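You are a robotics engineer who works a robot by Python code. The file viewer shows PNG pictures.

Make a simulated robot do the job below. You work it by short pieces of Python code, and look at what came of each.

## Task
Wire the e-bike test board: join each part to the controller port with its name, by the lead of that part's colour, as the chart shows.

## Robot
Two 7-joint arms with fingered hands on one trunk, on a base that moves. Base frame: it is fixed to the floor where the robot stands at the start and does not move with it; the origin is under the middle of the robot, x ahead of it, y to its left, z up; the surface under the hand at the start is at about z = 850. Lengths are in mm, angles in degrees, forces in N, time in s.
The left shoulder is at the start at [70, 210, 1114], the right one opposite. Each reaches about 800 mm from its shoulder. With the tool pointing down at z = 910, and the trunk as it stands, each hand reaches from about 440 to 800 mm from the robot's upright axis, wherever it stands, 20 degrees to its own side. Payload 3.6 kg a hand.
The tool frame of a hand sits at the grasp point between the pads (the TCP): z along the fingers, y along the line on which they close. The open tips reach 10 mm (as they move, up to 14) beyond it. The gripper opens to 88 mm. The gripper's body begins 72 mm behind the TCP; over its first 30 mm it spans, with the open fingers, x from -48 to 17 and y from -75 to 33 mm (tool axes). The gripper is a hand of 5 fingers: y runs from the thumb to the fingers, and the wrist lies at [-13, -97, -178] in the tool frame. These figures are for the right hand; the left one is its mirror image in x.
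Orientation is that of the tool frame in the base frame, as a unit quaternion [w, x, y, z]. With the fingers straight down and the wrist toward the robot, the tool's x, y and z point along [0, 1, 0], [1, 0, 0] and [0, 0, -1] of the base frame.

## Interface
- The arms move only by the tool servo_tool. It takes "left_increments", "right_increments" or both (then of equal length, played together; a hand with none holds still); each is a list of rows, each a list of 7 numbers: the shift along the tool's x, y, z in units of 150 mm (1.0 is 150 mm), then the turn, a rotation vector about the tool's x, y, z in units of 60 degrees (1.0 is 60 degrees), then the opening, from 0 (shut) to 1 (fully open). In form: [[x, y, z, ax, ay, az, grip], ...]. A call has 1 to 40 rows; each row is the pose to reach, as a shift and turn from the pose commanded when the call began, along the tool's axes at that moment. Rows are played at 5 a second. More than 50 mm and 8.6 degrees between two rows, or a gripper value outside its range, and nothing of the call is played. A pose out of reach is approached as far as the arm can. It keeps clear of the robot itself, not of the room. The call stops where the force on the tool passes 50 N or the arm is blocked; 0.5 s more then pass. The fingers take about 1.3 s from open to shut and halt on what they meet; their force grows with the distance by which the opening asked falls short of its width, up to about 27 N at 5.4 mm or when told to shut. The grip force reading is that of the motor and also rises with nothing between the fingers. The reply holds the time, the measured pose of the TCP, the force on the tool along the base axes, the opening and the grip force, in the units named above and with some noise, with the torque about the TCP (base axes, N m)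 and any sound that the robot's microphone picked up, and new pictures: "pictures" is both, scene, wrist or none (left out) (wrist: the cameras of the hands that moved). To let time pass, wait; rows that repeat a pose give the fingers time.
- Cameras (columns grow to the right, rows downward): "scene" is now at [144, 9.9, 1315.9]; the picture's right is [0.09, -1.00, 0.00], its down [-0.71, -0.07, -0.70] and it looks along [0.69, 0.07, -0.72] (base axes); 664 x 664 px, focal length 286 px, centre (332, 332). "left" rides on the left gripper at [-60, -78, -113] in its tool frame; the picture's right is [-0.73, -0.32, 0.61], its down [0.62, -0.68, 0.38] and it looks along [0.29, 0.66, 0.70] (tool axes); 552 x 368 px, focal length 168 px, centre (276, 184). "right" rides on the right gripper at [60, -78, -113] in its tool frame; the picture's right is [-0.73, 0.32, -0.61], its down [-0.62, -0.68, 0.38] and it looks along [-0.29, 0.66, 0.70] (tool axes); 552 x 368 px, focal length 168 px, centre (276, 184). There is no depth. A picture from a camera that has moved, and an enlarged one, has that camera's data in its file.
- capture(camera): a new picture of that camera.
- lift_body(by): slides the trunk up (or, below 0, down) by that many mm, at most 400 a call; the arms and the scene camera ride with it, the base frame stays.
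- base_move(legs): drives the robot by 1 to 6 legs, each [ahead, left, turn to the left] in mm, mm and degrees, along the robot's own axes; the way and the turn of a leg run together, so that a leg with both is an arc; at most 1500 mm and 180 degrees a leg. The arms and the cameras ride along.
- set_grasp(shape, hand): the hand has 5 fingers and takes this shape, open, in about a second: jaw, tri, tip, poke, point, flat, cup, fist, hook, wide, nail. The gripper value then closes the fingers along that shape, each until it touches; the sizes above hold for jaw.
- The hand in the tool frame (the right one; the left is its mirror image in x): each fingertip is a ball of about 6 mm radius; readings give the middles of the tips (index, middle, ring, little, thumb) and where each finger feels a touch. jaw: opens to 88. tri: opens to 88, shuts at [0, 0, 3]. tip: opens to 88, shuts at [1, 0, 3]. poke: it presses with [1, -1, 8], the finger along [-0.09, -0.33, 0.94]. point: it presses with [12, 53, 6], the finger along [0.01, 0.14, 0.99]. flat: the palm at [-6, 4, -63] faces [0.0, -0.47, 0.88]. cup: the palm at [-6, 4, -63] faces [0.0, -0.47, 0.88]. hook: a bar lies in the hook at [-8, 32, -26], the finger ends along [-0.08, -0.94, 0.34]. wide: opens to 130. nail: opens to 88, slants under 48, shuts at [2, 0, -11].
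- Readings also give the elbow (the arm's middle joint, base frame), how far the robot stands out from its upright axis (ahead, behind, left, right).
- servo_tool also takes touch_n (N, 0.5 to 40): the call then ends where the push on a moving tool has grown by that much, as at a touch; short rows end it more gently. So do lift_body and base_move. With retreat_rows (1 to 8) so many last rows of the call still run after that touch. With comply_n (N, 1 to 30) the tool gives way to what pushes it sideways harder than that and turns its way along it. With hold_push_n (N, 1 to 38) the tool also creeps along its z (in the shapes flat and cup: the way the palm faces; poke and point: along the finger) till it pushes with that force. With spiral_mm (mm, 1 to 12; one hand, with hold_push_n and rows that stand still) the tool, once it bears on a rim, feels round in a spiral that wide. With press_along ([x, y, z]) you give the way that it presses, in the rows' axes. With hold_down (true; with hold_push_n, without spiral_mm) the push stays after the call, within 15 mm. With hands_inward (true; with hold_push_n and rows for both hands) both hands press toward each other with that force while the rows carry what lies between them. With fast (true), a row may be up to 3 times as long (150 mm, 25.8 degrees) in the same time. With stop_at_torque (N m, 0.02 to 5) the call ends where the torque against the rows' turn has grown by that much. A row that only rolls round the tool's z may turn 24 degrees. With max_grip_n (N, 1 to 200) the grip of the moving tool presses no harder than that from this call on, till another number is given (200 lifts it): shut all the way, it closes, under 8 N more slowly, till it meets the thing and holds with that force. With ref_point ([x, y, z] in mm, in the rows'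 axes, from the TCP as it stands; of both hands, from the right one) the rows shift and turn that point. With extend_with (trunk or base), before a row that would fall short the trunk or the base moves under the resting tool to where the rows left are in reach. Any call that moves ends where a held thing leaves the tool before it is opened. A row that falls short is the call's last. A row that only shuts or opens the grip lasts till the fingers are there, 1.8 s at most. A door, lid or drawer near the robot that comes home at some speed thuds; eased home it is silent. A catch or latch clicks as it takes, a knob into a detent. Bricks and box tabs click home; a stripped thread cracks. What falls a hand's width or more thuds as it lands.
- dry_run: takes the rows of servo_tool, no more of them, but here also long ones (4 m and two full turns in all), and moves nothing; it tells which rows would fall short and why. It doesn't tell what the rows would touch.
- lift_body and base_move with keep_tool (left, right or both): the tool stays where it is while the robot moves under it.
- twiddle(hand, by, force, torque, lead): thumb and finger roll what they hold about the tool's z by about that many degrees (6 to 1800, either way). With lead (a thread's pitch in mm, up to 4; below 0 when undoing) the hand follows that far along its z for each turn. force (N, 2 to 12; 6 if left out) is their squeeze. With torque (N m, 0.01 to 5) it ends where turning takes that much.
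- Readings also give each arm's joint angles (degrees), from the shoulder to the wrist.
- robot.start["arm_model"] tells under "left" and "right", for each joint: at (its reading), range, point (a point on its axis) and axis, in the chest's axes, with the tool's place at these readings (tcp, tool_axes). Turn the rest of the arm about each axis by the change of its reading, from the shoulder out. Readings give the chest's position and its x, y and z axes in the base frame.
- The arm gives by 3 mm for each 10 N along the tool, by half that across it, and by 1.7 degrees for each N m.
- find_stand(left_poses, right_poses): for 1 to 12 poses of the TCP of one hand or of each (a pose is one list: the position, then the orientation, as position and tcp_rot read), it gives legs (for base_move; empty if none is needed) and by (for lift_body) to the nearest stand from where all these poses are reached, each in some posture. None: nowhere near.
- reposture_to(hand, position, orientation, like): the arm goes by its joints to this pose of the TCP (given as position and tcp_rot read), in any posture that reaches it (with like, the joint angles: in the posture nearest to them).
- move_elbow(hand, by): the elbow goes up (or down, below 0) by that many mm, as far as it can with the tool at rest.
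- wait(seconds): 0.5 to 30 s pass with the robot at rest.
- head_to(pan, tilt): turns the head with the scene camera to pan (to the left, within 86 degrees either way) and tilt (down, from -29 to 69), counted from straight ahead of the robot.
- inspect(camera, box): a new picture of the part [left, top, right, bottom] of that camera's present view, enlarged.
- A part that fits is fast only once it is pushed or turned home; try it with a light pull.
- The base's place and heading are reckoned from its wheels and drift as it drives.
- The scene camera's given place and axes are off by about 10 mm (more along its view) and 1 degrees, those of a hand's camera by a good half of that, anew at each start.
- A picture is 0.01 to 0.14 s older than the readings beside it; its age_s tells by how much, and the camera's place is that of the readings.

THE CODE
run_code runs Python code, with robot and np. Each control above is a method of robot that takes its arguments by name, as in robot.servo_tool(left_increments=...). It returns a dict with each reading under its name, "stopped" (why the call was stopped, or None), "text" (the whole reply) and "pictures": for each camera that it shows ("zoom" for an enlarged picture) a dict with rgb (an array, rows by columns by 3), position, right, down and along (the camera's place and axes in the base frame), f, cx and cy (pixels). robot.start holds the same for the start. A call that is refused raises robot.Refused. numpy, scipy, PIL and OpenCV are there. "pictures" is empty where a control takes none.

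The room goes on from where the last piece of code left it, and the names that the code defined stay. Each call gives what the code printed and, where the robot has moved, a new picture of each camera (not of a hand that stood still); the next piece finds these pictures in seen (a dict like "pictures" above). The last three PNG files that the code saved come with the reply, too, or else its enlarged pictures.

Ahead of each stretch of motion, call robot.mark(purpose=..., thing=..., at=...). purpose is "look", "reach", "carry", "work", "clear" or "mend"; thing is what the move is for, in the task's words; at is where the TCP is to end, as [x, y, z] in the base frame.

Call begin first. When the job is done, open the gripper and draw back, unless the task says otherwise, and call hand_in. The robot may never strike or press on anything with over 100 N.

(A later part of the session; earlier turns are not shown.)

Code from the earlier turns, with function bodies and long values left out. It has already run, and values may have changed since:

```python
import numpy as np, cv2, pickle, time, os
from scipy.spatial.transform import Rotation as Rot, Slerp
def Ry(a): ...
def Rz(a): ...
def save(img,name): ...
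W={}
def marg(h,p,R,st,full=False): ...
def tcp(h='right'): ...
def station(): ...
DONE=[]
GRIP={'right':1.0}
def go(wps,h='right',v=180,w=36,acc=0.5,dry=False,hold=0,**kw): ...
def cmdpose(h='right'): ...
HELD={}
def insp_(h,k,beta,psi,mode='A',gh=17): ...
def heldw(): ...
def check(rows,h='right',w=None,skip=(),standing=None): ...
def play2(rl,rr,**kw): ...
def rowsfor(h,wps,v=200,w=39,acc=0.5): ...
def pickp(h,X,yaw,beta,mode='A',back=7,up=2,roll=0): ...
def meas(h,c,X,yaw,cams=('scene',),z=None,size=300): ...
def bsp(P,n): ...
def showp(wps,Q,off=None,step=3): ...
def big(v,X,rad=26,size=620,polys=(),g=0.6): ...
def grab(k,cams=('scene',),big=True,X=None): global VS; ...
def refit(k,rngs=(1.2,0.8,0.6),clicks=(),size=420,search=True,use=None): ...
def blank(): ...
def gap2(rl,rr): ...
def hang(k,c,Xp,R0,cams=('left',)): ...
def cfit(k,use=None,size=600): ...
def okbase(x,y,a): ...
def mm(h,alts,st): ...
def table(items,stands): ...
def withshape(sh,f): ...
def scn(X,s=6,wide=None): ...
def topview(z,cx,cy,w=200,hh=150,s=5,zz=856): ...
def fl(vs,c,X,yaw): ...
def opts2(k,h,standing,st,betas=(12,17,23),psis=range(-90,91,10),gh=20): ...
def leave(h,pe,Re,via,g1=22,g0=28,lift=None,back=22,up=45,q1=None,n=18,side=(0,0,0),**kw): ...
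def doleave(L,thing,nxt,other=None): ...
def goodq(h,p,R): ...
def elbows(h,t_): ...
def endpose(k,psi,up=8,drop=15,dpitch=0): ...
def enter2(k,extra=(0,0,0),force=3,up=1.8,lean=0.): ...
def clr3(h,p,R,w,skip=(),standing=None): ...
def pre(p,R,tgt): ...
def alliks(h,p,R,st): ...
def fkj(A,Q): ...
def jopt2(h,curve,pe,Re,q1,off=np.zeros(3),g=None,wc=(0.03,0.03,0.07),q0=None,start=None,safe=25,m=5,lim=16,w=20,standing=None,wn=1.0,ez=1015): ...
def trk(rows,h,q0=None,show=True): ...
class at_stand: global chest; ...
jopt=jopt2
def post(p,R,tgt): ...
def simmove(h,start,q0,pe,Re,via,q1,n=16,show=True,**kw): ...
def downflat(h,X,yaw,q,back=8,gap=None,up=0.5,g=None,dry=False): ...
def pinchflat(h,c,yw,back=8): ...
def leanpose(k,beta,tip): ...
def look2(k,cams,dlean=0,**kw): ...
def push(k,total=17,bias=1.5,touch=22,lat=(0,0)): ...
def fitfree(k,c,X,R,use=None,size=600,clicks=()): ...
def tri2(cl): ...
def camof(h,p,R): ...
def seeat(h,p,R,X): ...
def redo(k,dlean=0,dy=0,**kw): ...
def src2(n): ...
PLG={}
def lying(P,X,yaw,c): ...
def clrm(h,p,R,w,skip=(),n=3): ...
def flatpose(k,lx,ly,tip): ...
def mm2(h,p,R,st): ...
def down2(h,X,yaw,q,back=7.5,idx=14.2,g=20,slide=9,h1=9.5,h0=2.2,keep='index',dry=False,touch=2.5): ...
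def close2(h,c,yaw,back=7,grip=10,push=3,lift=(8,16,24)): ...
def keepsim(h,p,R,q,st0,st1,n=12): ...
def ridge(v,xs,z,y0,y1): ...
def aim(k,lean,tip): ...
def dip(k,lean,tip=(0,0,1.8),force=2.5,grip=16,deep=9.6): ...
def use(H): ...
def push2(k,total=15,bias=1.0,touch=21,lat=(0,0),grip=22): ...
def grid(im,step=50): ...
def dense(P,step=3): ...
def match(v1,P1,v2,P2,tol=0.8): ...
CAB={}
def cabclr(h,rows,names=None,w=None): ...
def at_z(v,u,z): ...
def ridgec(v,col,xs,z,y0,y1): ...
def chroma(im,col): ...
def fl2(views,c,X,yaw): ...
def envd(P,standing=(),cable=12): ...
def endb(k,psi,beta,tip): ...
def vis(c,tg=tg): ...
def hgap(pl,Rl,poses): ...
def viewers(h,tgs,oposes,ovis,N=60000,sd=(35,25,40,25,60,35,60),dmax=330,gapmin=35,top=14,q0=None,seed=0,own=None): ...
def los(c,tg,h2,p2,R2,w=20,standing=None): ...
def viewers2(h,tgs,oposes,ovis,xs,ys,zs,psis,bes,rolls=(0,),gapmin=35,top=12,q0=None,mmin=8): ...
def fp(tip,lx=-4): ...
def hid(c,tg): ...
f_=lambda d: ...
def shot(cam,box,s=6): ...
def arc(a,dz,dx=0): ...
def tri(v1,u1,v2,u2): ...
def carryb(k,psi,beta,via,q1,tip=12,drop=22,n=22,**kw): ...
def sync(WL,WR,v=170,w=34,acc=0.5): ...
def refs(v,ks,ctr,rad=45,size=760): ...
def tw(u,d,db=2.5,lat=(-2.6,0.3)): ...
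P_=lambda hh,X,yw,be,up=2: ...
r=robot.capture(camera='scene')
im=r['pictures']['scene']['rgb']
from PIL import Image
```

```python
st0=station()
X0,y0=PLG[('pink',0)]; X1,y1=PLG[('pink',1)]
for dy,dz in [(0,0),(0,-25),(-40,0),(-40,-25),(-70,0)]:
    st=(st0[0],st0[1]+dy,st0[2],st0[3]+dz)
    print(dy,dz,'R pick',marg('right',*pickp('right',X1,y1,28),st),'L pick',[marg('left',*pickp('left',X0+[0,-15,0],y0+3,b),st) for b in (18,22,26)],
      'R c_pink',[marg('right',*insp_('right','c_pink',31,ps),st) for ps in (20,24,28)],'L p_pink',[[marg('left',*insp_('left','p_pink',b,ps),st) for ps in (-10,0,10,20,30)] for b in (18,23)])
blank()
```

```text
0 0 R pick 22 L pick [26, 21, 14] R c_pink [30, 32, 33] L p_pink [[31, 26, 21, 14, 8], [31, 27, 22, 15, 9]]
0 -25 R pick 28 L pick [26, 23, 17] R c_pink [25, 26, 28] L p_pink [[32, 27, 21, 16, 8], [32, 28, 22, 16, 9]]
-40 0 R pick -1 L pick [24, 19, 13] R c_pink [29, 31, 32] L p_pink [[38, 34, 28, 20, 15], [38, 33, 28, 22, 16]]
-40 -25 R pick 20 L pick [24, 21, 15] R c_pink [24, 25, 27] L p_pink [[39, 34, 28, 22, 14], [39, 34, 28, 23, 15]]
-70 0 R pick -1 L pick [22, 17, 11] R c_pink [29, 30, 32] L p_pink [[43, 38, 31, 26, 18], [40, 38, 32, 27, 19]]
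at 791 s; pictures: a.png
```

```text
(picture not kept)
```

```python
peR,ReR=pickp('right',X1,y1,28,back=6,up=18); print(peR)
q1R=goodq('right',peR,ReR)
wR,QR=jopt('right',bsp([tcp('right')[0],[365,-40,990],[425,10,985],[445,100,935],peR+[6,0,25],peR],20),peR,ReR,q1R,g=list(np.linspace(21,26,20)),wc=(0.05,0.05,0.06))
showp(wR,QR,np.zeros(3),2)
rowsR=rowsfor('right',wR,v=190); check(rowsR,'right'); trk(rowsR,'right'); cabclr('right',rowsR); print(clrm('right',peR,ReR,26))
peL,ReL=pickp('left',[440,215,985],y0,22,back=6,up=0); print(peL)
q1L=goodq('left',peL,ReL)
L=leave('left',peL,ReL,[[190,85,1020],[300,150,1060],[420,210,1040]],g1=24,g0=21,q1=q1L,back=20,up=45,n=20)
cabclr('left',L['rows']); gap2(L['rows'],rowsR)
blank()
```

```text
[422.09 134.44 862.71]
goal q 27 [55, 4, -95, 42, -56, 54, 123] [56, 4, -98, 42, -53, 53, 122]
   [341. -33. 982.] z [ 0.6  0.4 -0.7] [21, 64, -62, 121, -79, 25, 61]
   [370. -26. 985.] z [ 0.5  0.4 -0.8] [29, 59, -63, 116, -78, 33, 72]
   [395. -10. 984.] z [ 0.4  0.4 -0.8] [35, 53, -64, 109, -78, 39, 83]
   [414.  12. 978.] z [ 0.3  0.3 -0.9] [40, 46, -67, 102, -79, 44, 93]
   [427.  38. 967.] z [ 0.2  0.3 -0.9] [44, 39, -69, 94, -80, 48, 102]
   [435.  64. 953.] z [ 0.   0.2 -1. ] [47, 32, -72, 86, -80, 51, 110]
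   [438.  88. 936.] z [-0.1  0.2 -1. ] [49, 25, -74, 76, -79, 54, 116]
   [436. 110. 915.] z [-0.2  0.1 -1. ] [50, 17, -75, 66, -78, 56, 121]
   [430. 127. 890.] z [-0.4  0.1 -0.9] [49, 10, -76, 54, -77, 58, 124]
   [422. 134. 863.] z [-0.5  0.1 -0.9] [49, 4, -77, 42, -75, 60, 127]
rows 15 clear [(18.0, 'table', 0, 14), (42.8, 'c_teal', 0, 0), (66.7, 'c_red', 4, 3)] | dry: every row is in reach 
rows 15 err 0.0 margins [19, 21, 25, 30, 36, 37, 34, 32, 29, 28, 26, 24, 23, 22, 22] end [50, 4, -79, 42, -73, 59, 126] min elbow z 1149 max step 9
cables [(22.6, 'teal', 'row', 2, 'sph', 4, [329.0, 10.0, 970.0]), (27.7, 'blue', 'row', 12, 'sph', 8, [442.0, 204.0, 926.0]), (38.4, 'purple', 'row', 0, 'sph', 69, [255.0, -196.0, 948.0]), (43.4, 'red', 'row', 1, 'sph', 17, [347.0, -114.0, 956.0]), (83.9, 'green', 'row', 0, 'sph', 4, [298.0, 18.0, 898.0]), (84.2, 'white', 'row', 10, 'sph', 8, [362.0, 191.0, 984.0]), (94.7, 'yellow', 'row', 0, 'sph', 8, [197.0, -9.0, 919.0])]
[(7.3, 'pink0', 'body', 4), (11.6, 'pink0', 'collar', 4), (13.6, 'pink1', 'body', 13)]
[443.49 213.01 973.51]
goal q 18 [85, 30, -126, 68, -29, 63, 98] [81, 31, -118, 68, -36, 65, 101]
   [192.  89. 997.] z [ 1.  -0.1 -0.2] [11, 45, -107, 124, -98, -60, 32]
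   [ 238.  109. 1027.] z [ 0.9 -0.3 -0.2] [26, 56, -110, 128, -106, -50, 57]
   [ 308.  125. 1035.] z [ 0.8 -0.4 -0.3] [43, 62, -108, 129, -101, -33, 79]
   [ 359.  151. 1042.] z [ 0.6 -0.4 -0.7] [60, 66, -104, 128, -88, -5, 97]
   [ 383.  188. 1037.] z [ 0.3 -0.2 -0.9] [73, 64, -102, 119, -72, 26, 108]
   [ 427.  207. 1006.] z [-0.1 -0.1 -1. ] [76, 48, -102, 92, -56, 53, 109]
rows 23 clear [(4.8, 'p_teal', 13, 0), (57.7, 'p_green', 69, 8), (59.6, 'p_white', 69, 9)] | dry: every row is in reach 
track: max err 0.3 min margin 11 end q [  73.   34. -102.   68.  -50.   70.  108.] max step 14.0
[16, 16, 16, 17, 21, 20, 18, 16, 15, 15, 15, 15, 16, 17, 19, 23, 28, 35, 33, 25, 18, 12, 11]
cables [(-4.6, 'yellow', 'row', 0, 'sph', 7, [185.0, 39.0, 905.0]), (11.0, 'teal', 'row', 0, 'sph', 30, [199.0, 82.0, 924.0]), (32.0, 'white', 'row', 10, 'sph', 69, [244.0, 269.0, 971.0]), (45.0, 'blue', 'row', 22, 'sph', 0, [418.0, 198.0, 939.0]), (45.3, 'green', 'row', 6, 'sph', 17, [223.0, 150.0, 955.0]), (115.3, 'purple', 'row', 0, 'sph', 4, [316.0, 45.0, 932.0]), (120.2, 'red', 'row', 0, 'sph', 4, [315.0, 9.0, 930.0])]
hands gap 52
at 791 s; pictures: scene, a.png
```

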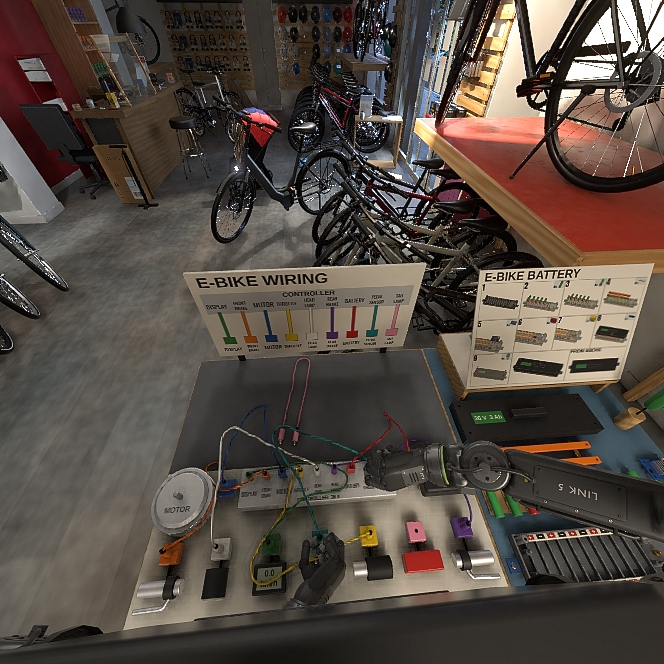

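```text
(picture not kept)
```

```python
peL,ReL=pickp('left',[445,215,985],y0,14,back=6,up=0)
q1L=goodq('left',peL,ReL)
L=leave('left',peL,ReL,[[190,85,1020],[300,150,1055],[420,210,1035]],g1=24,g0=21,q1=q1L,back=20,up=45,n=20)
cabclr('left',L['rows']); gap2(L['rows'],rowsR)
if 'p_teal' not in DONE: print('DONE lacks p_teal',DONE)
r=doleave(L,'teal lead plug',('reach','pink lead plugs'),other=rowsR)
Xm,ym,qm=meas('right','pink',X1,y1,cams=('scene','left'),size=420)
```

```text
goal q 23 [82, 36, -116, 75, -42, 58, 101] [80, 36, -113, 75, -44, 58, 102]
   [197.  91. 996.] z [ 1.  -0.1 -0.3] [8, 44, -104, 126, -93, -61, 30]
   [ 241.  111. 1025.] z [ 0.9 -0.2 -0.2] [20, 54, -105, 128, -101, -52, 54]
   [ 304.  133. 1033.] z [ 0.9 -0.4 -0.3] [35, 62, -103, 128, -101, -38, 79]
   [ 356.  159. 1038.] z [ 0.7 -0.4 -0.6] [51, 68, -99, 128, -92, -11, 98]
   [ 385.  190. 1032.] z [ 0.4 -0.3 -0.9] [64, 66, -95, 121, -78, 21, 110]
   [ 431.  206. 1003.] z [ 0.  -0.1 -1. ] [70, 51, -95, 97, -65, 48, 112]
rows 21 clear [(5.0, 'p_teal', 13, 0), (59.2, 'p_white', 69, 8), (61.3, 'p_green', 69, 7)] | dry: every row is in reach 
track: max err 0.0 min margin 15 end q [ 68.  38. -93.  75. -60.  66. 109.] max step 16.0
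[16, 16, 16, 18, 20, 18, 16, 15, 15, 15, 15, 16, 17, 19, 24, 29, 37, 31, 22, 16, 15]
cables [(-4.6, 'yellow', 'row', 0, 'sph', 6, [185.0, 39.0, 905.0]), (11.3, 'teal', 'row', 0, 'sph', 30, [199.0, 82.0, 924.0]), (30.9, 'white', 'row', 9, 'sph', 69, [233.0, 270.0, 967.0]), (42.3, 'green', 'row', 6, 'sph', 17, [223.0, 150.0, 955.0]), (47.3, 'blue', 'row', 20, 'sph', 0, [421.0, 199.0, 937.0]), (115.6, 'purple', 'row', 0, 'sph', 4, [316.0, 45.0, 932.0]), (120.5, 'red', 'row', 0, 'sph', 4, [315.0, 9.0, 930.0])]
hands gap 50
t 792.4 stop  | p [204.9  82.8 902.1] F [-0.7, 0.0, 0.3] w 21.7 g 0.1 q [3, 33, -98, 110, -80, -65, 18]
t 797.9 stop  | p [450.4 212.7 972.8] F [0.0, 0.1, 0.2] w 23.4 g 0.1 q [84, 36, -118, 77, -41, 56, 101]
t 797.9 stop  | p [421.3 134.2 861.4] F [0.5, -0.3, -0.1] w 26.5 g 0.1 q [48, 6, -77, 47, -77, 59, 129]
right tie [-0.4  -0.35  0.84  0.01  0.01  0.  ] n 4  bad {}
scene tie [-0.03 -0.01 -0.01 -0.    0.01 -0.  ] n 1  bad {}
left tie [ 1.7   1.02  0.83  0.02 -0.03  0.19] n 3  bad {}
plug [418.47 133.27 856.11] yaw -9.9 shift [0.05 0.11 0.24] tips(up,side,fwd) [[14.8, 19.7, -7.5], [17.2, -18.0, -9.3]]
at 798 s; pictures: scene, right, left, a.png
```

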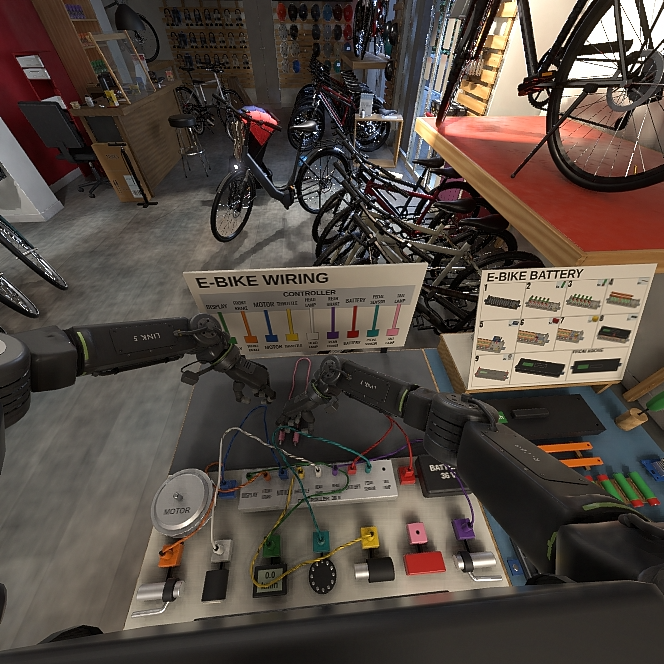

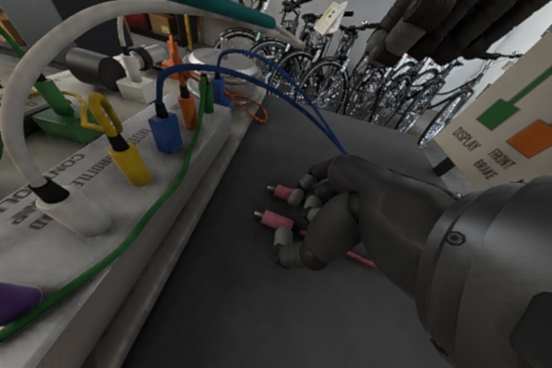

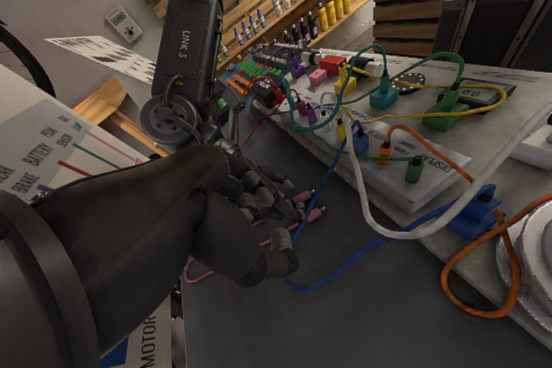

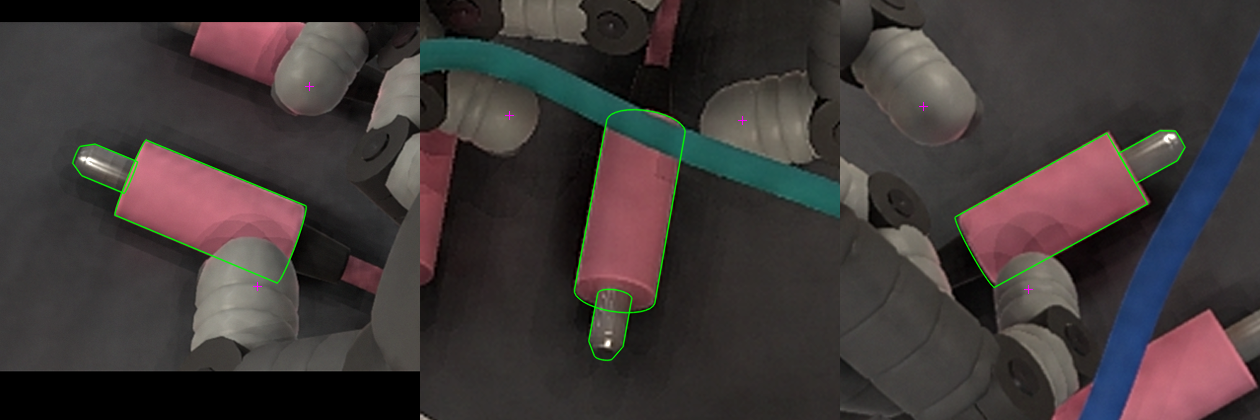

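```python
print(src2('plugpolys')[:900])
robot.mark(purpose='reach',thing='pink lead plug',at=[float(x) for x in pickp('right',Xm,ym,28,back=8,up=2)[0]])
r=down2('right',Xm,ym,qm,back=8,idx=14.6,g=20,slide=9,h1=9)
Xm2,ym2,qm2=meas('right','pink',Xm,ym,cams=('scene','left'),size=420)
```

```text
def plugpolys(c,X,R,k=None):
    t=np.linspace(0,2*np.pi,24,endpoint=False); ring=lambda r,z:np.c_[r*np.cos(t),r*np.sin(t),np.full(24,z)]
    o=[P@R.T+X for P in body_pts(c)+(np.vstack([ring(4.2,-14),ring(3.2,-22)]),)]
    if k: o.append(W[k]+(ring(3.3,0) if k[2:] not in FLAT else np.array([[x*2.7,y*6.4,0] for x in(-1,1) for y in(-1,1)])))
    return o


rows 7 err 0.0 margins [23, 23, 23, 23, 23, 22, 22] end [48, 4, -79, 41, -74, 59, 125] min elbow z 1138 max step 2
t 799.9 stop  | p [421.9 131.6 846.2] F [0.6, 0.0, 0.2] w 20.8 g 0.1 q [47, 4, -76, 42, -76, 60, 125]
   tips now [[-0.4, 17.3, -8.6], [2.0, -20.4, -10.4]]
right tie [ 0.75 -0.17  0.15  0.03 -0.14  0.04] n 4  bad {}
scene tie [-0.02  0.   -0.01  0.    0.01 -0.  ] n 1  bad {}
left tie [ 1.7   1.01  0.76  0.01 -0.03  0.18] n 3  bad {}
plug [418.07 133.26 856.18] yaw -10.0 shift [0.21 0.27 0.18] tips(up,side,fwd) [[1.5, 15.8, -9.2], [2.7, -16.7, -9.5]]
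at 800 s; pictures: scene, right, a.png
```

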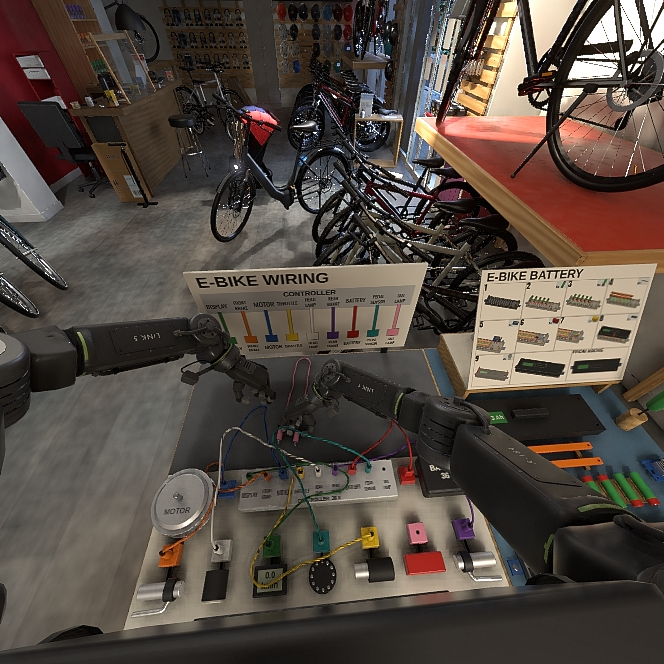

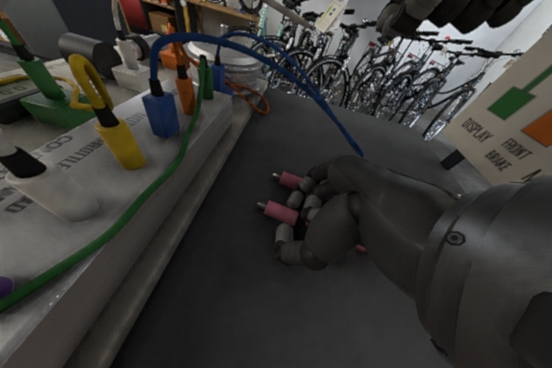

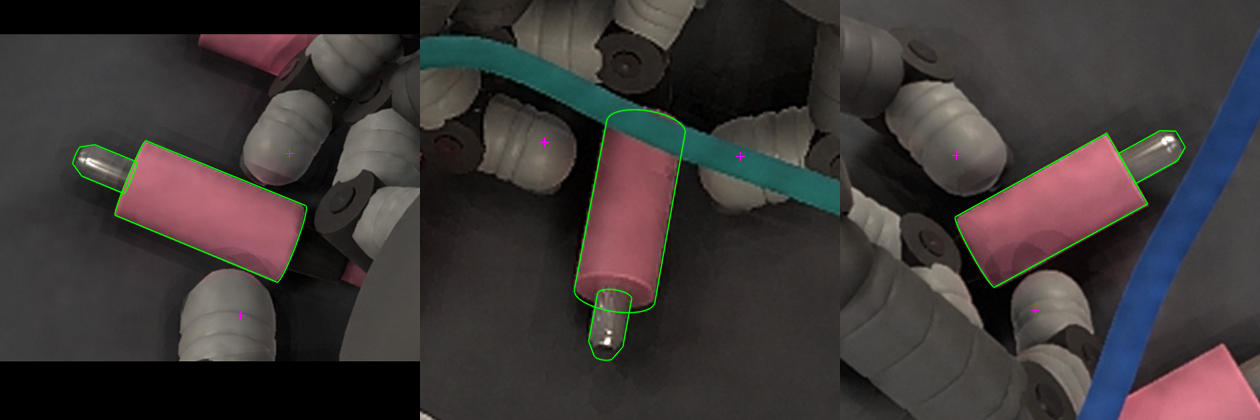

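```python
r=close2('right','pink',ym2,back=9,grip=20,lift=(8,16,22))
HELD['X0'],HELD['R0']=HELD['Xin'].copy(),HELD['Rin'].copy(); grab(None,('scene','left')); X,R=refit(None,search=False,rngs=(2.0,1.4,1.0,0.6),size=440); print(X,R[:,2])
HR=dict(HELD)
```

```text
t 801.7 stop  | p [421.7 132.  845.4] F [-0.5, 1.2, 3.5] w 8.7 g 4.8 q [47, 4, -76, 40, -76, 60, 125]
   > right_touch: [[0.9, 7.7, -8.9], -, -, -, [2.0, -7.9, -10.6]]
   [3.2, 9.0, -11.0] [1.4, -11.3, -12.5]
t 802.8 stop  | p [420.2 132.2 865.7] F [1.0, 0.4, 0.2] w 7.0 g 19.7 q [48, 8, -77, 50, -77, 59, 131]
   > right_touch: [[2.9, 5.3, -11.5], -, -, -, [3.2, -7.5, -11.4]]
   [3.0, 8.9, -11.7] [1.7, -10.9, -11.9]
right tie [ 1.23  0.88  0.29  0.03 -0.08 -0.02] n 4  bad {}
scene tie [-0.03 -0.   -0.01  0.    0.02 -0.  ] n 1  bad {}
left tie [ 1.61  0.94  0.77  0.02 -0.03  0.19] n 3  bad {}
pts [('r', 0, 44), ('r', 1, 22), ('l', 0, 34), ('l', 1, 28)] shift [ 0.07 -0.22  0.35] sd tip [0.21 0.23 0.33] sd ang [0.48 0.71]
held: pitch 27.0 skew -2.4 pinch (h,side,fwd) [ 1.76 -0.2  -8.97]
[417.19 131.8  876.4 ] [-0.99  0.13  0.01]
at 803 s; pictures: scene, right, a.png
```

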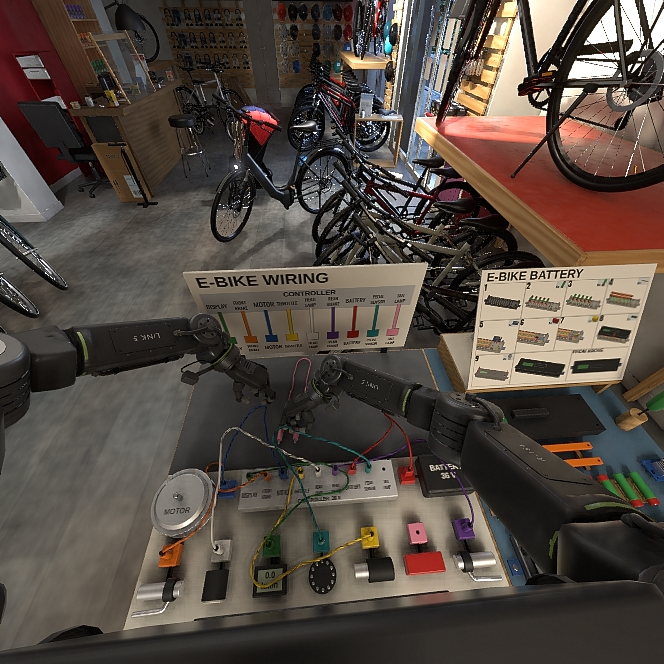

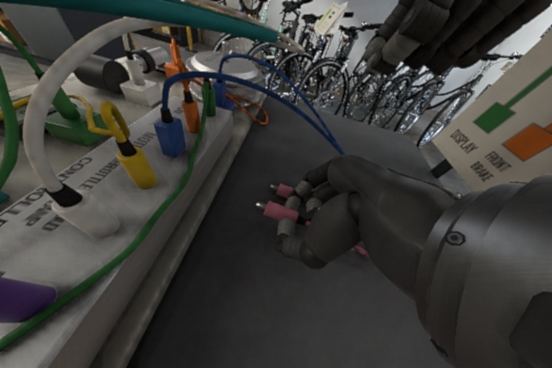

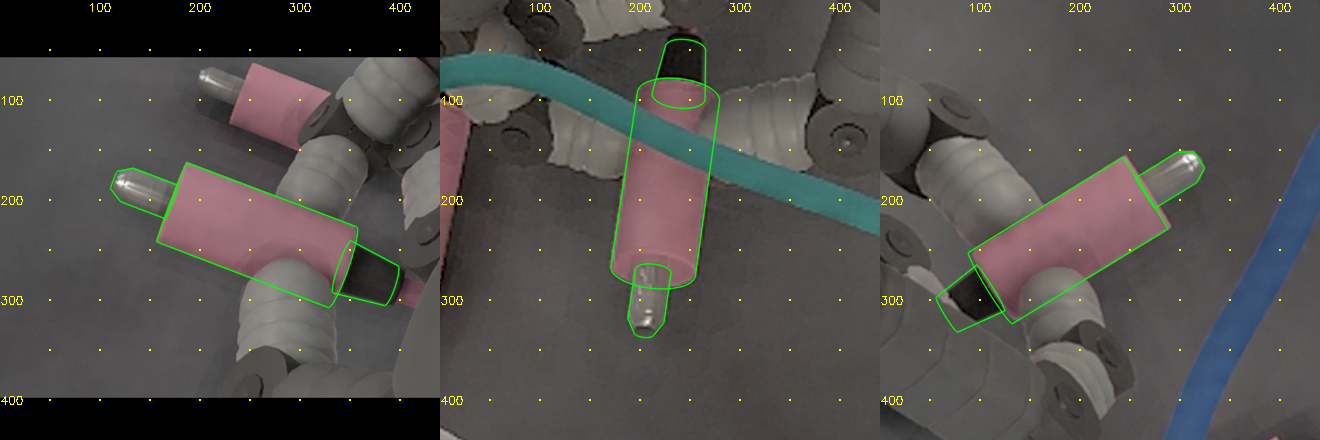

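```python
use(HR); X,R=heldw(); p,Rt=tcp('right'); U=np.array([668,125.]); rad=np.linalg.norm(X[:2]-U); a0=np.arctan2(X[1]-U[1],-(X[0]-U[0]))
wR=[]
for u in np.linspace(0,1,9)[1:]:
    a=a0+(np.arcsin((38-U[1])/rad)-a0)*u; Xn=np.array([U[0]-rad*np.cos(a)+2*u,U[1]+rad*np.sin(a),X[2]+6*u]); Rn=Rz(16*u)@Rt
    wR.append((Xn-Rn@HELD['X'],Rn,0))
print(wR[-1][0])
rowsR=rowsfor('right',wR,v=110,w=30); check(rowsR,'right'); trk(rowsR,'right'); cabclr('right',rowsR)
for yy,up in [(160,18),(155,18),(150,18),(150,30),(145,30),(150,45)]:
    peL,ReL=pickp('left',[425,yy,856],-6,22,back=6,up=up); print(yy,up,round(hgap(peL,ReL,[wR[-1][:2]]))); cabclr('left',[(peL,ReL,26/88)],names=('blue','white','teal'))
blank()
```

```text
[437.49  39.23 871.7 ]
rows 7 clear [(21.2, 'table', 0, 0)] | dry: every row is in reach 
rows 7 err 0.0 margins [21, 19, 15, 11, 8, 5, 4] end [54, 8, -81, 34, -68, 77, 107] min elbow z 1144 max step 5
cables [(38.4, 'blue', 'row', 0, 'sph', 10, [439.0, 203.0, 928.0]), (46.8, 'teal', 'row', 0, 'sph', 69, [350.0, 67.0, 995.0]), (85.3, 'red', 'row', 6, 'sph', 17, [368.0, -45.0, 895.0]), (88.7, 'green', 'row', 1, 'sph', 17, [327.0, 70.0, 898.0]), (91.7, 'white', 'row', 0, 'sph', 69, [322.0, 100.0, 968.0]), (98.9, 'purple', 'row', 0, 'sph', 69, [319.0, 38.0, 930.0]), (109.6, 'yellow', 'row', 0, 'sph', 17, [316.0, 117.0, 932.0])]
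160 18 22
cables [(3.6, 'blue', 'row', 0, 'sph', 23, [453.0, 205.0, 921.0]), (21.9, 'white', 'row', 0, 'sph', 69, [396.0, 254.0, 975.0]), (76.1, 'teal', 'row', 0, 'sph', 65, [383.0, 144.0, 993.0])]
155 18 17
cables [(8.2, 'blue', 'row', 0, 'sph', 22, [453.0, 205.0, 921.0]), (23.3, 'white', 'row', 0, 'sph', 69, [394.0, 250.0, 976.0]), (73.1, 'teal', 'row', 0, 'sph', 69, [380.0, 160.0, 991.0])]
150 18 13
cables [(12.7, 'blue', 'row', 0, 'sph', 22, [453.0, 205.0, 921.0]), (24.8, 'white', 'row', 0, 'sph', 69, [393.0, 247.0, 976.0]), (68.9, 'teal', 'row', 0, 'sph', 69, [380.0, 160.0, 991.0])]
150 30 12
cables [(8.6, 'blue', 'row', 0, 'sph', 21, [449.0, 205.0, 923.0]), (31.9, 'white', 'row', 0, 'sph', 69, [391.0, 243.0, 977.0]), (69.3, 'teal', 'row', 0, 'sph', 65, [383.0, 144.0, 993.0])]
145 30 8
cables [(13.5, 'blue', 'row', 0, 'sph', 21, [449.0, 205.0, 923.0]), (33.0, 'white', 'row', 0, 'sph', 69, [389.0, 240.0, 978.0]), (66.6, 'teal', 'row', 0, 'sph', 69, [380.0, 160.0, 991.0])]
150 45 18
cables [(7.1, 'blue', 'row', 0, 'sph', 20, [442.0, 204.0, 926.0]), (42.9, 'white', 'row', 0, 'sph', 69, [391.0, 243.0, 977.0]), (62.7, 'teal', 'row', 0, 'sph', 12, [382.0, 140.0, 993.0])]
at 803 s; pictures: scene, a.png
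```

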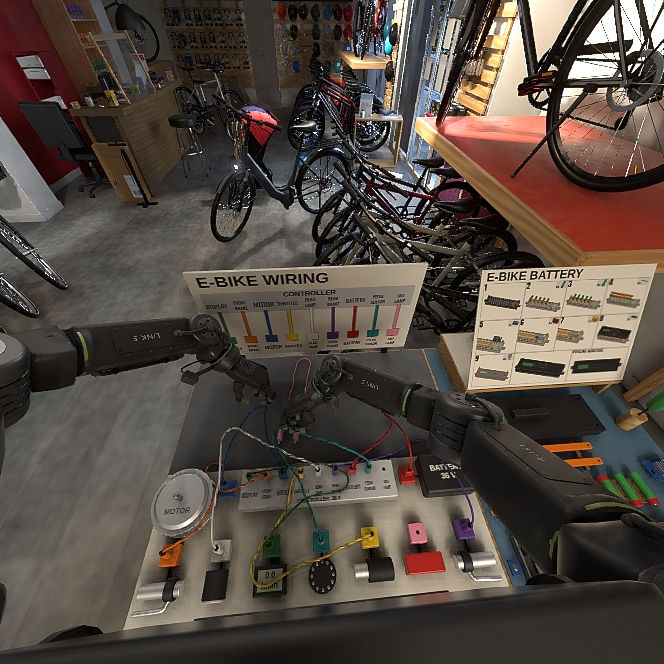

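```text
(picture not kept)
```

```python
wR=[]
for u in np.linspace(0,1,9)[1:]:
    a=a0+(np.arcsin((25-U[1])/rad)-a0)*u; Xn=np.array([U[0]-rad*np.cos(a)+3*u,U[1]+rad*np.sin(a),X[2]+10*u]); Rn=Rz(8*u)@Ry(-8*u)@Rt
    wR.append((Xn-Rn@HELD['X'],Rn,0))
print(wR[-1][0],wR[-1][1][:,2])
rowsR=rowsfor('right',wR,v=100,w=30); check(rowsR,'right'); trk(rowsR,'right'); cabclr('right',rowsR)
peL,ReL=pickp('left',[426,152,856],-5,22,back=6,up=34); pl,Rl=tcp('left')
P=bsp([pl,[446,180,965],[436,150,930],peL],8); S_=Slerp([0,1],Rot.from_matrix([Rl,ReL]))
wL=[(P[i],S_(i/8).as_matrix(),26) for i in range(1,9)]
rowsL=rowsfor('left',wL,v=100,w=30); rowsL=[(*cmdpose('left'),GRIP['left'])]*2+rowsL
check(rowsL,'left'); trk(rowsL,'left'); cabclr('left',rowsL); gap2(rowsL,rowsR)
blank()
```

```text
[445.3   26.03 876.23] [-0.34  0.03 -0.94]
rows 8 clear [(21.3, 'table', 0, 0)] | dry: every row is in reach 
rows 8 err 0.0 margins [22, 22, 21, 21, 20, 19, 18, 18] end [51, 21, -79, 56, -73, 63, 116] min elbow z 1144 max step 3
cables [(38.1, 'blue', 'row', 0, 'sph', 10, [439.0, 203.0, 928.0]), (45.4, 'teal', 'row', 0, 'sph', 69, [350.0, 67.0, 995.0]), (70.9, 'red', 'row', 7, 'sph', 69, [391.0, -106.0, 943.0]), (87.6, 'green', 'row', 1, 'sph', 17, [327.0, 70.0, 898.0]), (90.4, 'white', 'row', 0, 'sph', 69, [322.0, 100.0, 968.0]), (97.9, 'purple', 'row', 0, 'sph', 69, [319.0, 38.0, 930.0]), (109.2, 'yellow', 'row', 0, 'sph', 17, [316.0, 117.0, 932.0])]
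rows 11 clear [(34.1, 'table', 0, 10), (94.8, 'chart', 68, 2)] | dry: every row is in reach 
rows 11 err 0.0 margins [25, 25, 25, 25, 26, 26, 26, 26, 25, 24, 24] end [68, 20, -115, 56, -38, 57, 101] min elbow z 1219 max step 4
cables [(-1.1, 'blue', 'row', 7, 'sph', 17, [442.0, 204.0, 926.0]), (34.0, 'white', 'row', 10, 'sph', 69, [391.0, 243.0, 977.0]), (52.1, 'teal', 'row', 4, 'sph', 8, [383.0, 144.0, 993.0]), (103.8, 'green', 'row', 10, 'sph', 7, [327.0, 70.0, 898.0]), (109.3, 'yellow', 'row', 8, 'sph', 6, [316.0, 117.0, 932.0]), (125.0, 'purple', 'row', 9, 'sph', 8, [316.0, 45.0, 932.0]), (137.0, 'red', 'row', 10, 'sph', 8, [337.0, -3.0, 914.0])]
hands gap 33
at 803 s; pictures: scene, a.png
```

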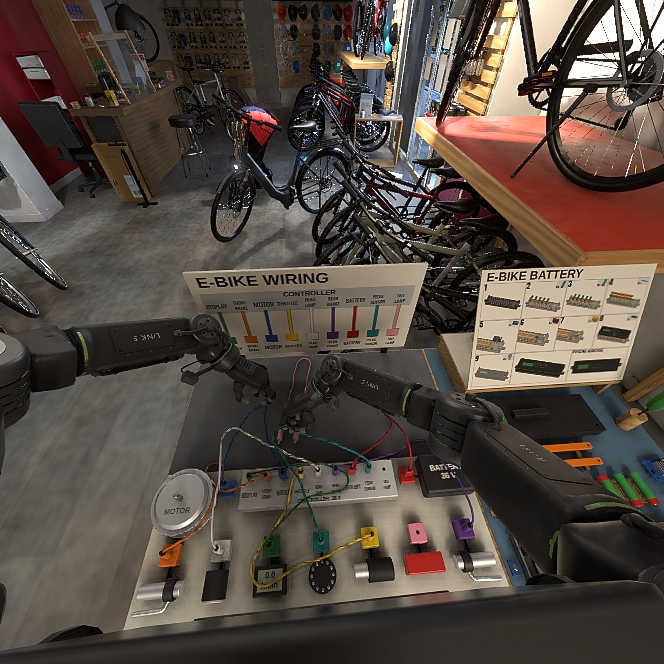

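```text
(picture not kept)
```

```python
P=bsp([pl,[447,165,972],[436,140,940],peL],8)
wL=[(P[i],S_(i/8).as_matrix(),26) for i in range(1,9)]
rowsL=rowsfor('left',wL,v=100,w=30); rowsL=[(*cmdpose('left'),GRIP['left'])]*2+rowsL
cabclr('left',rowsL,names=('blue','teal')); gap2(rowsL,rowsR)
robot.mark(purpose='reach',thing='second pink lead plug',at=[float(x) for x in peL])
r=play2(rowsL,rowsR,max_grip_n=20)
HELD['h']='left'; vs=grab(None,('scene','right'),X=np.array([425,155,860.]))
save(np.hstack([big(v,np.array([425,155,856.]),rad=45,size=480) for v in vs]),'a')
```

```text
cables [(4.7, 'blue', 'row', 7, 'sph', 17, [439.0, 203.0, 928.0]), (52.9, 'teal', 'row', 4, 'sph', 6, [383.0, 144.0, 993.0])]
hands gap 32
t 805.6 stop  | p [430.5 149.6 879.7] F [-0.2, 0.4, -0.2] w 24.8 g 0.1 q [69, 20, -117, 57, -37, 57, 101]
t 805.6 stop  | p [447.5  25.7 877.6] F [-0.1, -1.1, -0.7] w 6.9 g 20.1 q [50, 21, -75, 57, -76, 65, 117]
   > right_touch: [[3.5, 4.7, -10.9], -, -, -, [2.6, -6.7, -11.7]]
left tie [ 3.1  -0.74  0.28 -0.03 -0.02  0.1 ] n 1  bad {}
scene tie [-0.04  0.   -0.01  0.    0.02 -0.  ] n 1  bad {}
right tie [ 0.   -0.37 -0.03  0.02 -0.02  0.01] n 6  bad {}
at 806 s; pictures: scene, right, left, a.png
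```

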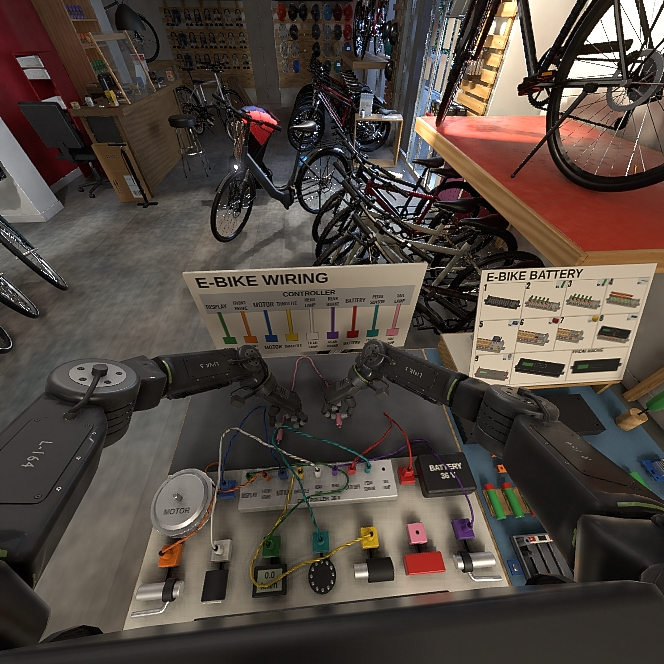

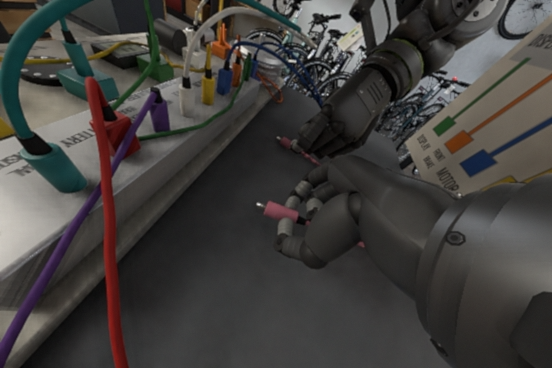

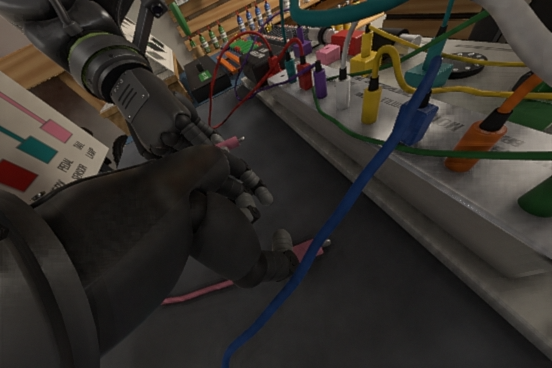

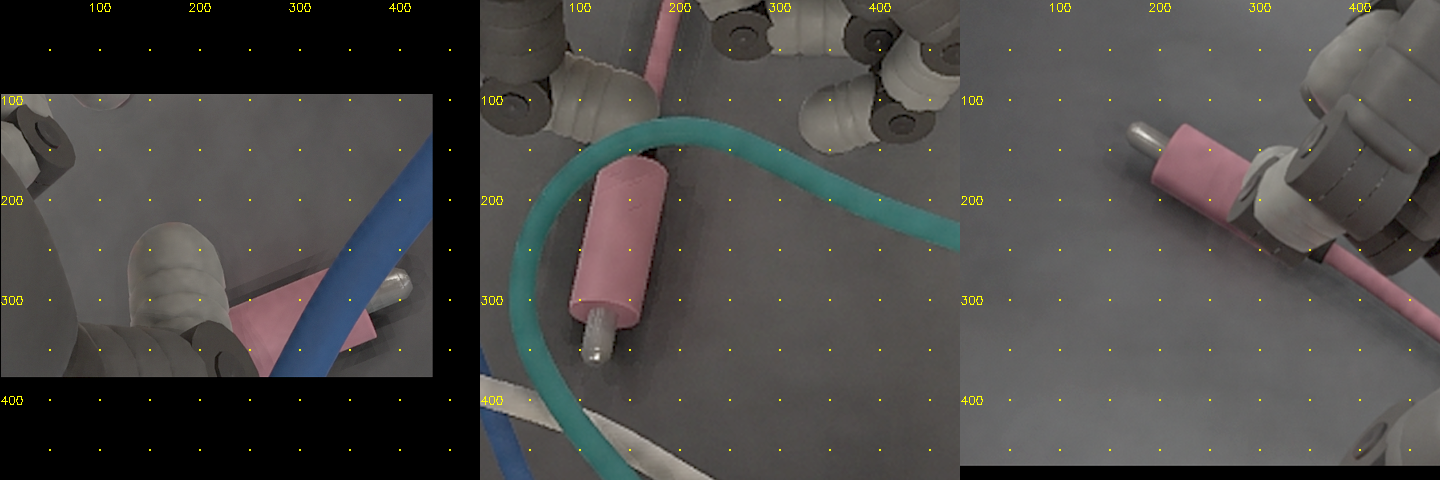

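```python
Xm,ym,qm=meas('left','pink',X0,y0,cams=('scene','right'),size=420)
print(fl(VS[1:],'pink',X0,y0))
peL,ReL=pickp('left',Xm,ym,22,back=5,up=15); print(peL,hgap(peL,ReL,[tcp('right')])); cabclr('left',[(peL,ReL,24/88),(*pickp('left',Xm,ym,22,back=8,up=2),20/88)],names=('blue','white','teal'))
```

```text
left tie [ 3.09 -0.74  0.28 -0.03 -0.02  0.1 ] n 1  bad {}
scene tie [-0.03 -0.   -0.01 -0.    0.02 -0.  ] n 1  bad {}
right tie [ 0.01 -0.36 -0.02  0.02 -0.02  0.01] n 6  bad {}
plug [426.4  173.14 856.16] yaw -8.9 shift [-0.08  0.97  0.13] tips(up,side,fwd) [[35.3, -41.0, -12.6], [36.1, -3.2, -10.3]]
(array([426.27, 173.87, 856.16]), np.float64(-8.86722799989043))
[428.87 171.24 859.67] 54.90797122650382
cables [(-5.8, 'blue', 'row', 0, 'sph', 23, [456.0, 206.0, 919.0]), (18.3, 'white', 'row', 1, 'sph', 69, [399.0, 261.0, 974.0]), (78.5, 'teal', 'row', 0, 'sph', 12, [383.0, 144.0, 993.0])]
at 806 s; pictures: a.png
```

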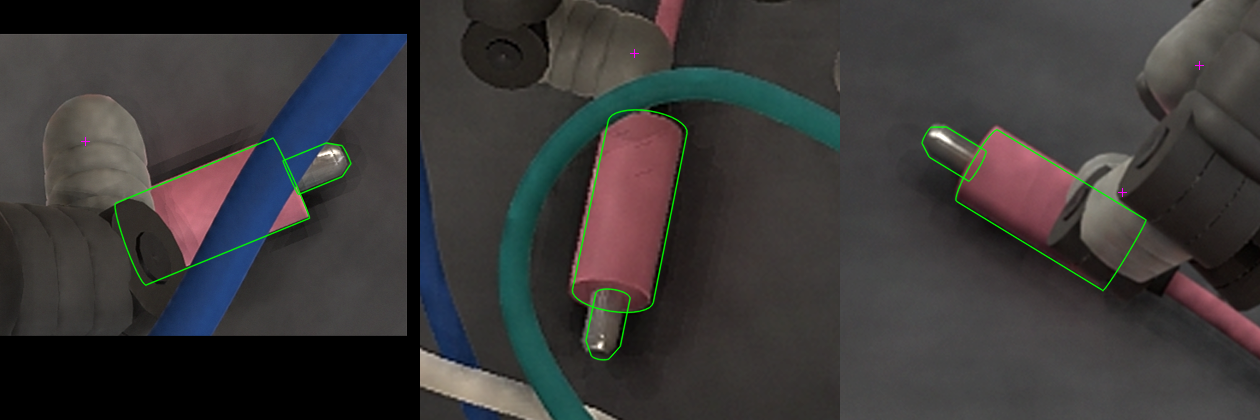

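```python
Xm=np.array([426.3,173.6,856.1]); peL,ReL=pickp('left',Xm,ym,22,back=3,up=17); pl,Rl=tcp('left')
robot.mark(purpose='reach',thing='second pink lead plug',at=[float(x) for x in pickp('left',Xm,ym,22,back=8,up=2)[0]])
r=go([(pl*0.65+peL*0.35+[0,0,-7],Rl,24),(peL,ReL,24)],'left',v=60,acc=0.3)
Xm,ym,qm=meas('left','pink',Xm,ym,cams=('scene','right'),size=420)
```

```text
t 806.8 stop  | p [425.7 173.7 860.7] F [0.7, -1.2, 0.8] w 24.2 g 0.0 q [66, 20, -116, 52, -37, 61, 94]
left no features
scene tie [-0.03 -0.01 -0.01 -0.    0.02 -0.  ] n 1  bad {}
right tie [ 0.07 -0.31 -0.02  0.02 -0.03  0.01] n 6  bad {}
plug [424.57 173.42 856.28] yaw -8.9 shift [ 2.03  0.7  -0.21] tips(up,side,fwd) [[15.5, -18.7, -1.7], [16.0, 18.4, -2.9]]
at 807 s; pictures: scene, left, a.png
```

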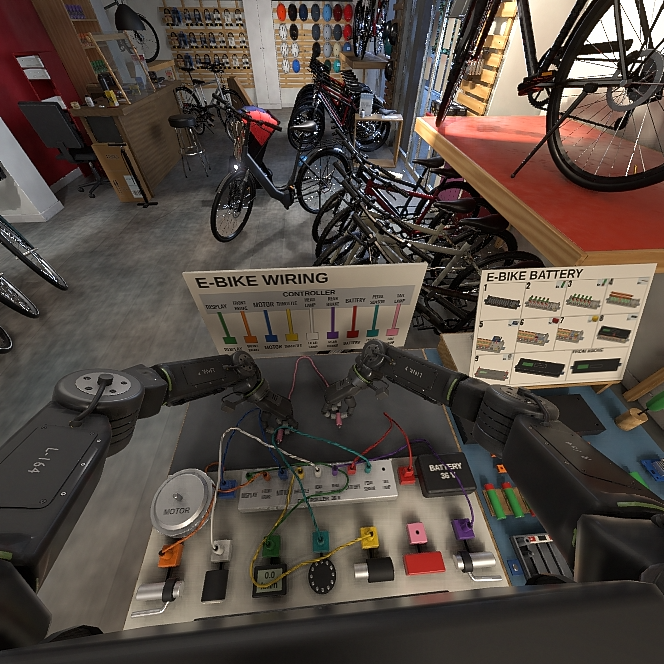

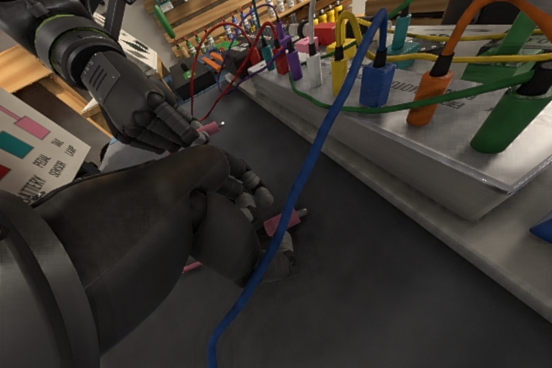

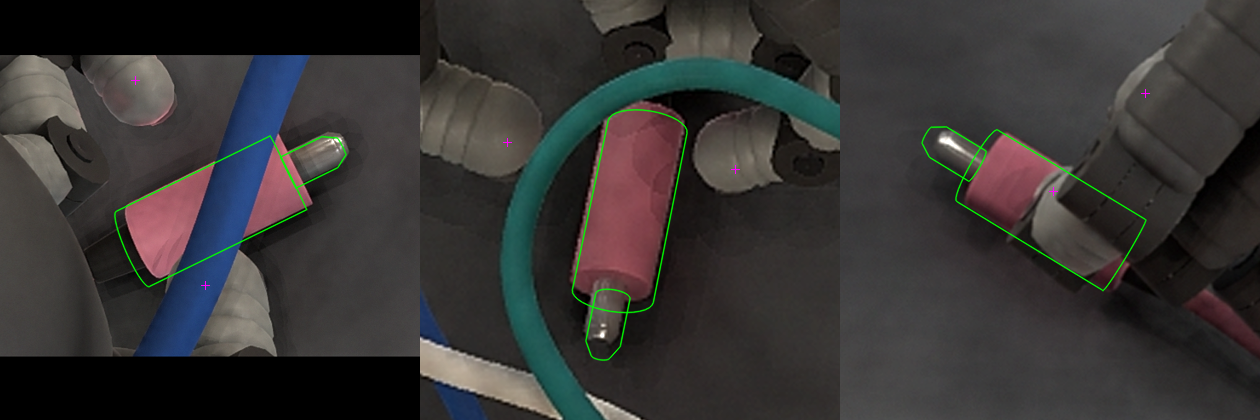

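```python
r=down2('left',Xm,ym,qm,back=8,idx=0,g=20,slide=6,h1=9)
Xm2,ym2,qm2=meas('left','pink',Xm,ym,cams=('scene','right'),size=420)
```

```text
rows 7 err 0.0 margins [19, 20, 19, 19, 18, 17, 17] end [63, 16, -114, 42, -37, 64, 90] min elbow z 1193 max step 2
t 809.0 stop stopped in row 7 (left hand): the force on the tool changed by as much as w | p [433.5 171.6 847.3] F [0.4, -0.3, 2.3] w 20.8 g 0.0 q [63, 16, -115, 44, -36, 63, 91]
   > left_touch: [-, -, -, -, [2.0, -16.3, -5.0]]
   tips now [[2.1, -19.5, -9.7], [2.6, 17.6, -10.9]]
left no features
scene tie [-0.03  0.   -0.01  0.    0.02 -0.  ] n 1  bad {}
right tie [ 0.03 -0.39 -0.02  0.03 -0.02  0.01] n 6  bad {}
plug [424.39 173.08 856.5 ] yaw -8.9 shift [ 2.22  1.27 -0.52] tips(up,side,fwd) [[1.6, -16.7, -8.4], [3.2, 16.4, -9.1]]
at 809 s; pictures: scene, left, a.png
```

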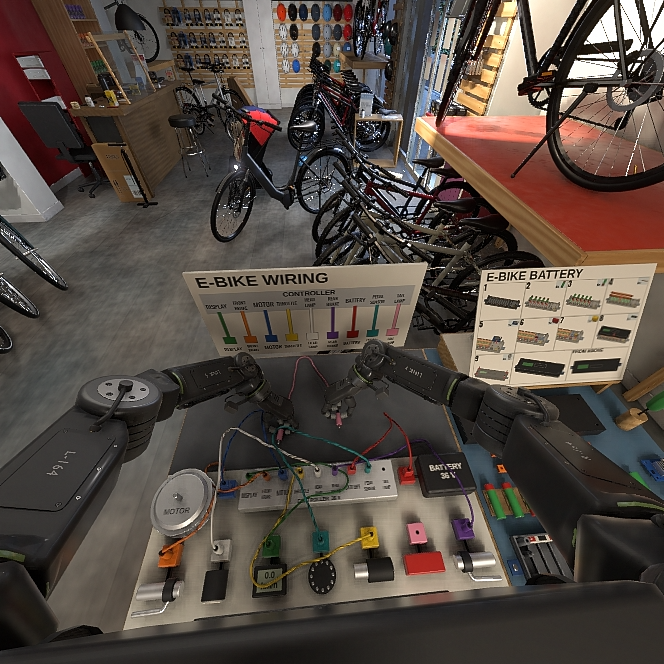

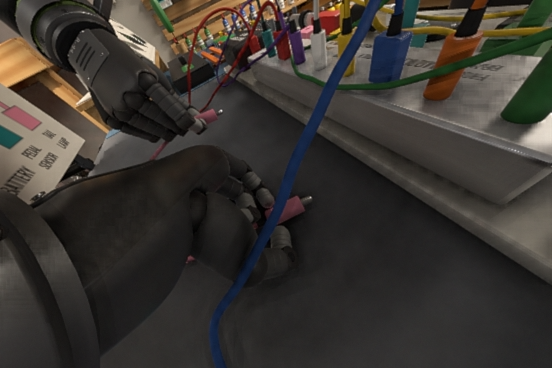

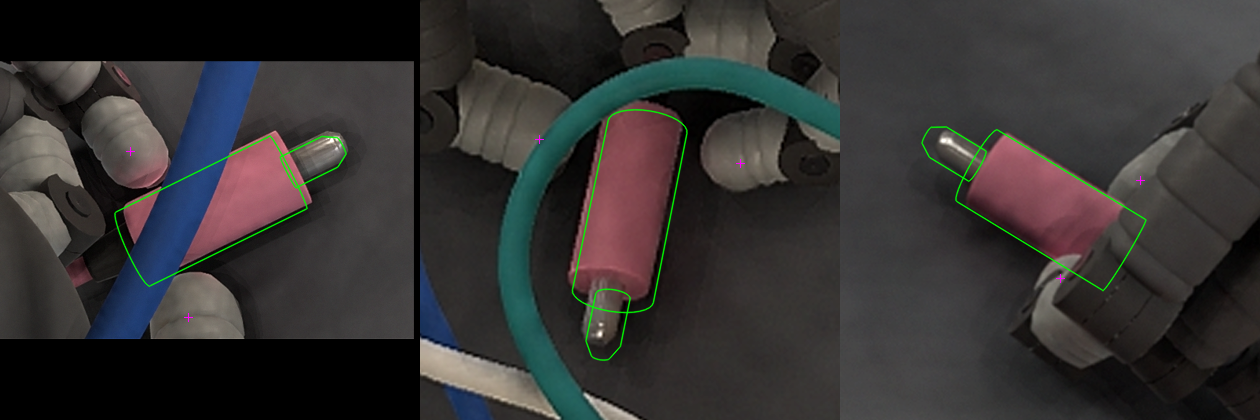

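```python
r=close2('left','pink',ym2,back=9,grip=20,lift=(8,16,20))
HELD['X0'],HELD['R0']=HELD['Xin'].copy(),HELD['Rin'].copy(); grab(None,('scene','right')); X,R=refit(None,search=False,rngs=(2.0,1.4,1.0,0.6),size=440); print(X,R[:,2])
HL=dict(HELD)
```

```text
t 811.5 stop  | p [432.7 172.6 845.2] F [-1.5, 1.0, 2.6] w 9.1 g 4.9 q [63, 16, -115, 42, -36, 64, 91]
   > left_touch: [[-2.9, 4.5, -11.0], -, -, -, [-0.2, -8.9, -8.5]]
   [-2.7, 8.8, -12.0] [-3.5, -12.1, -11.3]
t 812.7 stop  | p [432.3 172.4 864.5] F [0.5, 0.3, 0.5] w 7.3 g 8.9 q [66, 19, -116, 50, -37, 62, 94]
   > left_touch: [[-2.9, 4.9, -10.4], -, -, -, [-2.0, -8.0, -11.2]]
   [-2.9, 8.3, -10.8] [-1.6, -12.2, -12.6]
left no features
scene tie [-0.03 -0.   -0.01  0.    0.02 -0.  ] n 1  bad {}
right tie [ 0.09 -0.44  0.01  0.03 -0.03  0.01] n 6  bad {}
pts [('l', 0, 48), ('l', 1, 26), ('r', 0, 45), ('r', 1, 15)] shift [ 1.72 -0.4  -0.7 ] sd tip [0.21 1.31 0.77] sd ang [0.56 0.64]
held: pitch 23.1 skew -4.2 pinch (h,side,fwd) [ 2.68 -0.19 -9.93]
[425.95 176.82 874.64] [-0.97  0.22 -0.02]
at 813 s; pictures: scene, left, a.png
```

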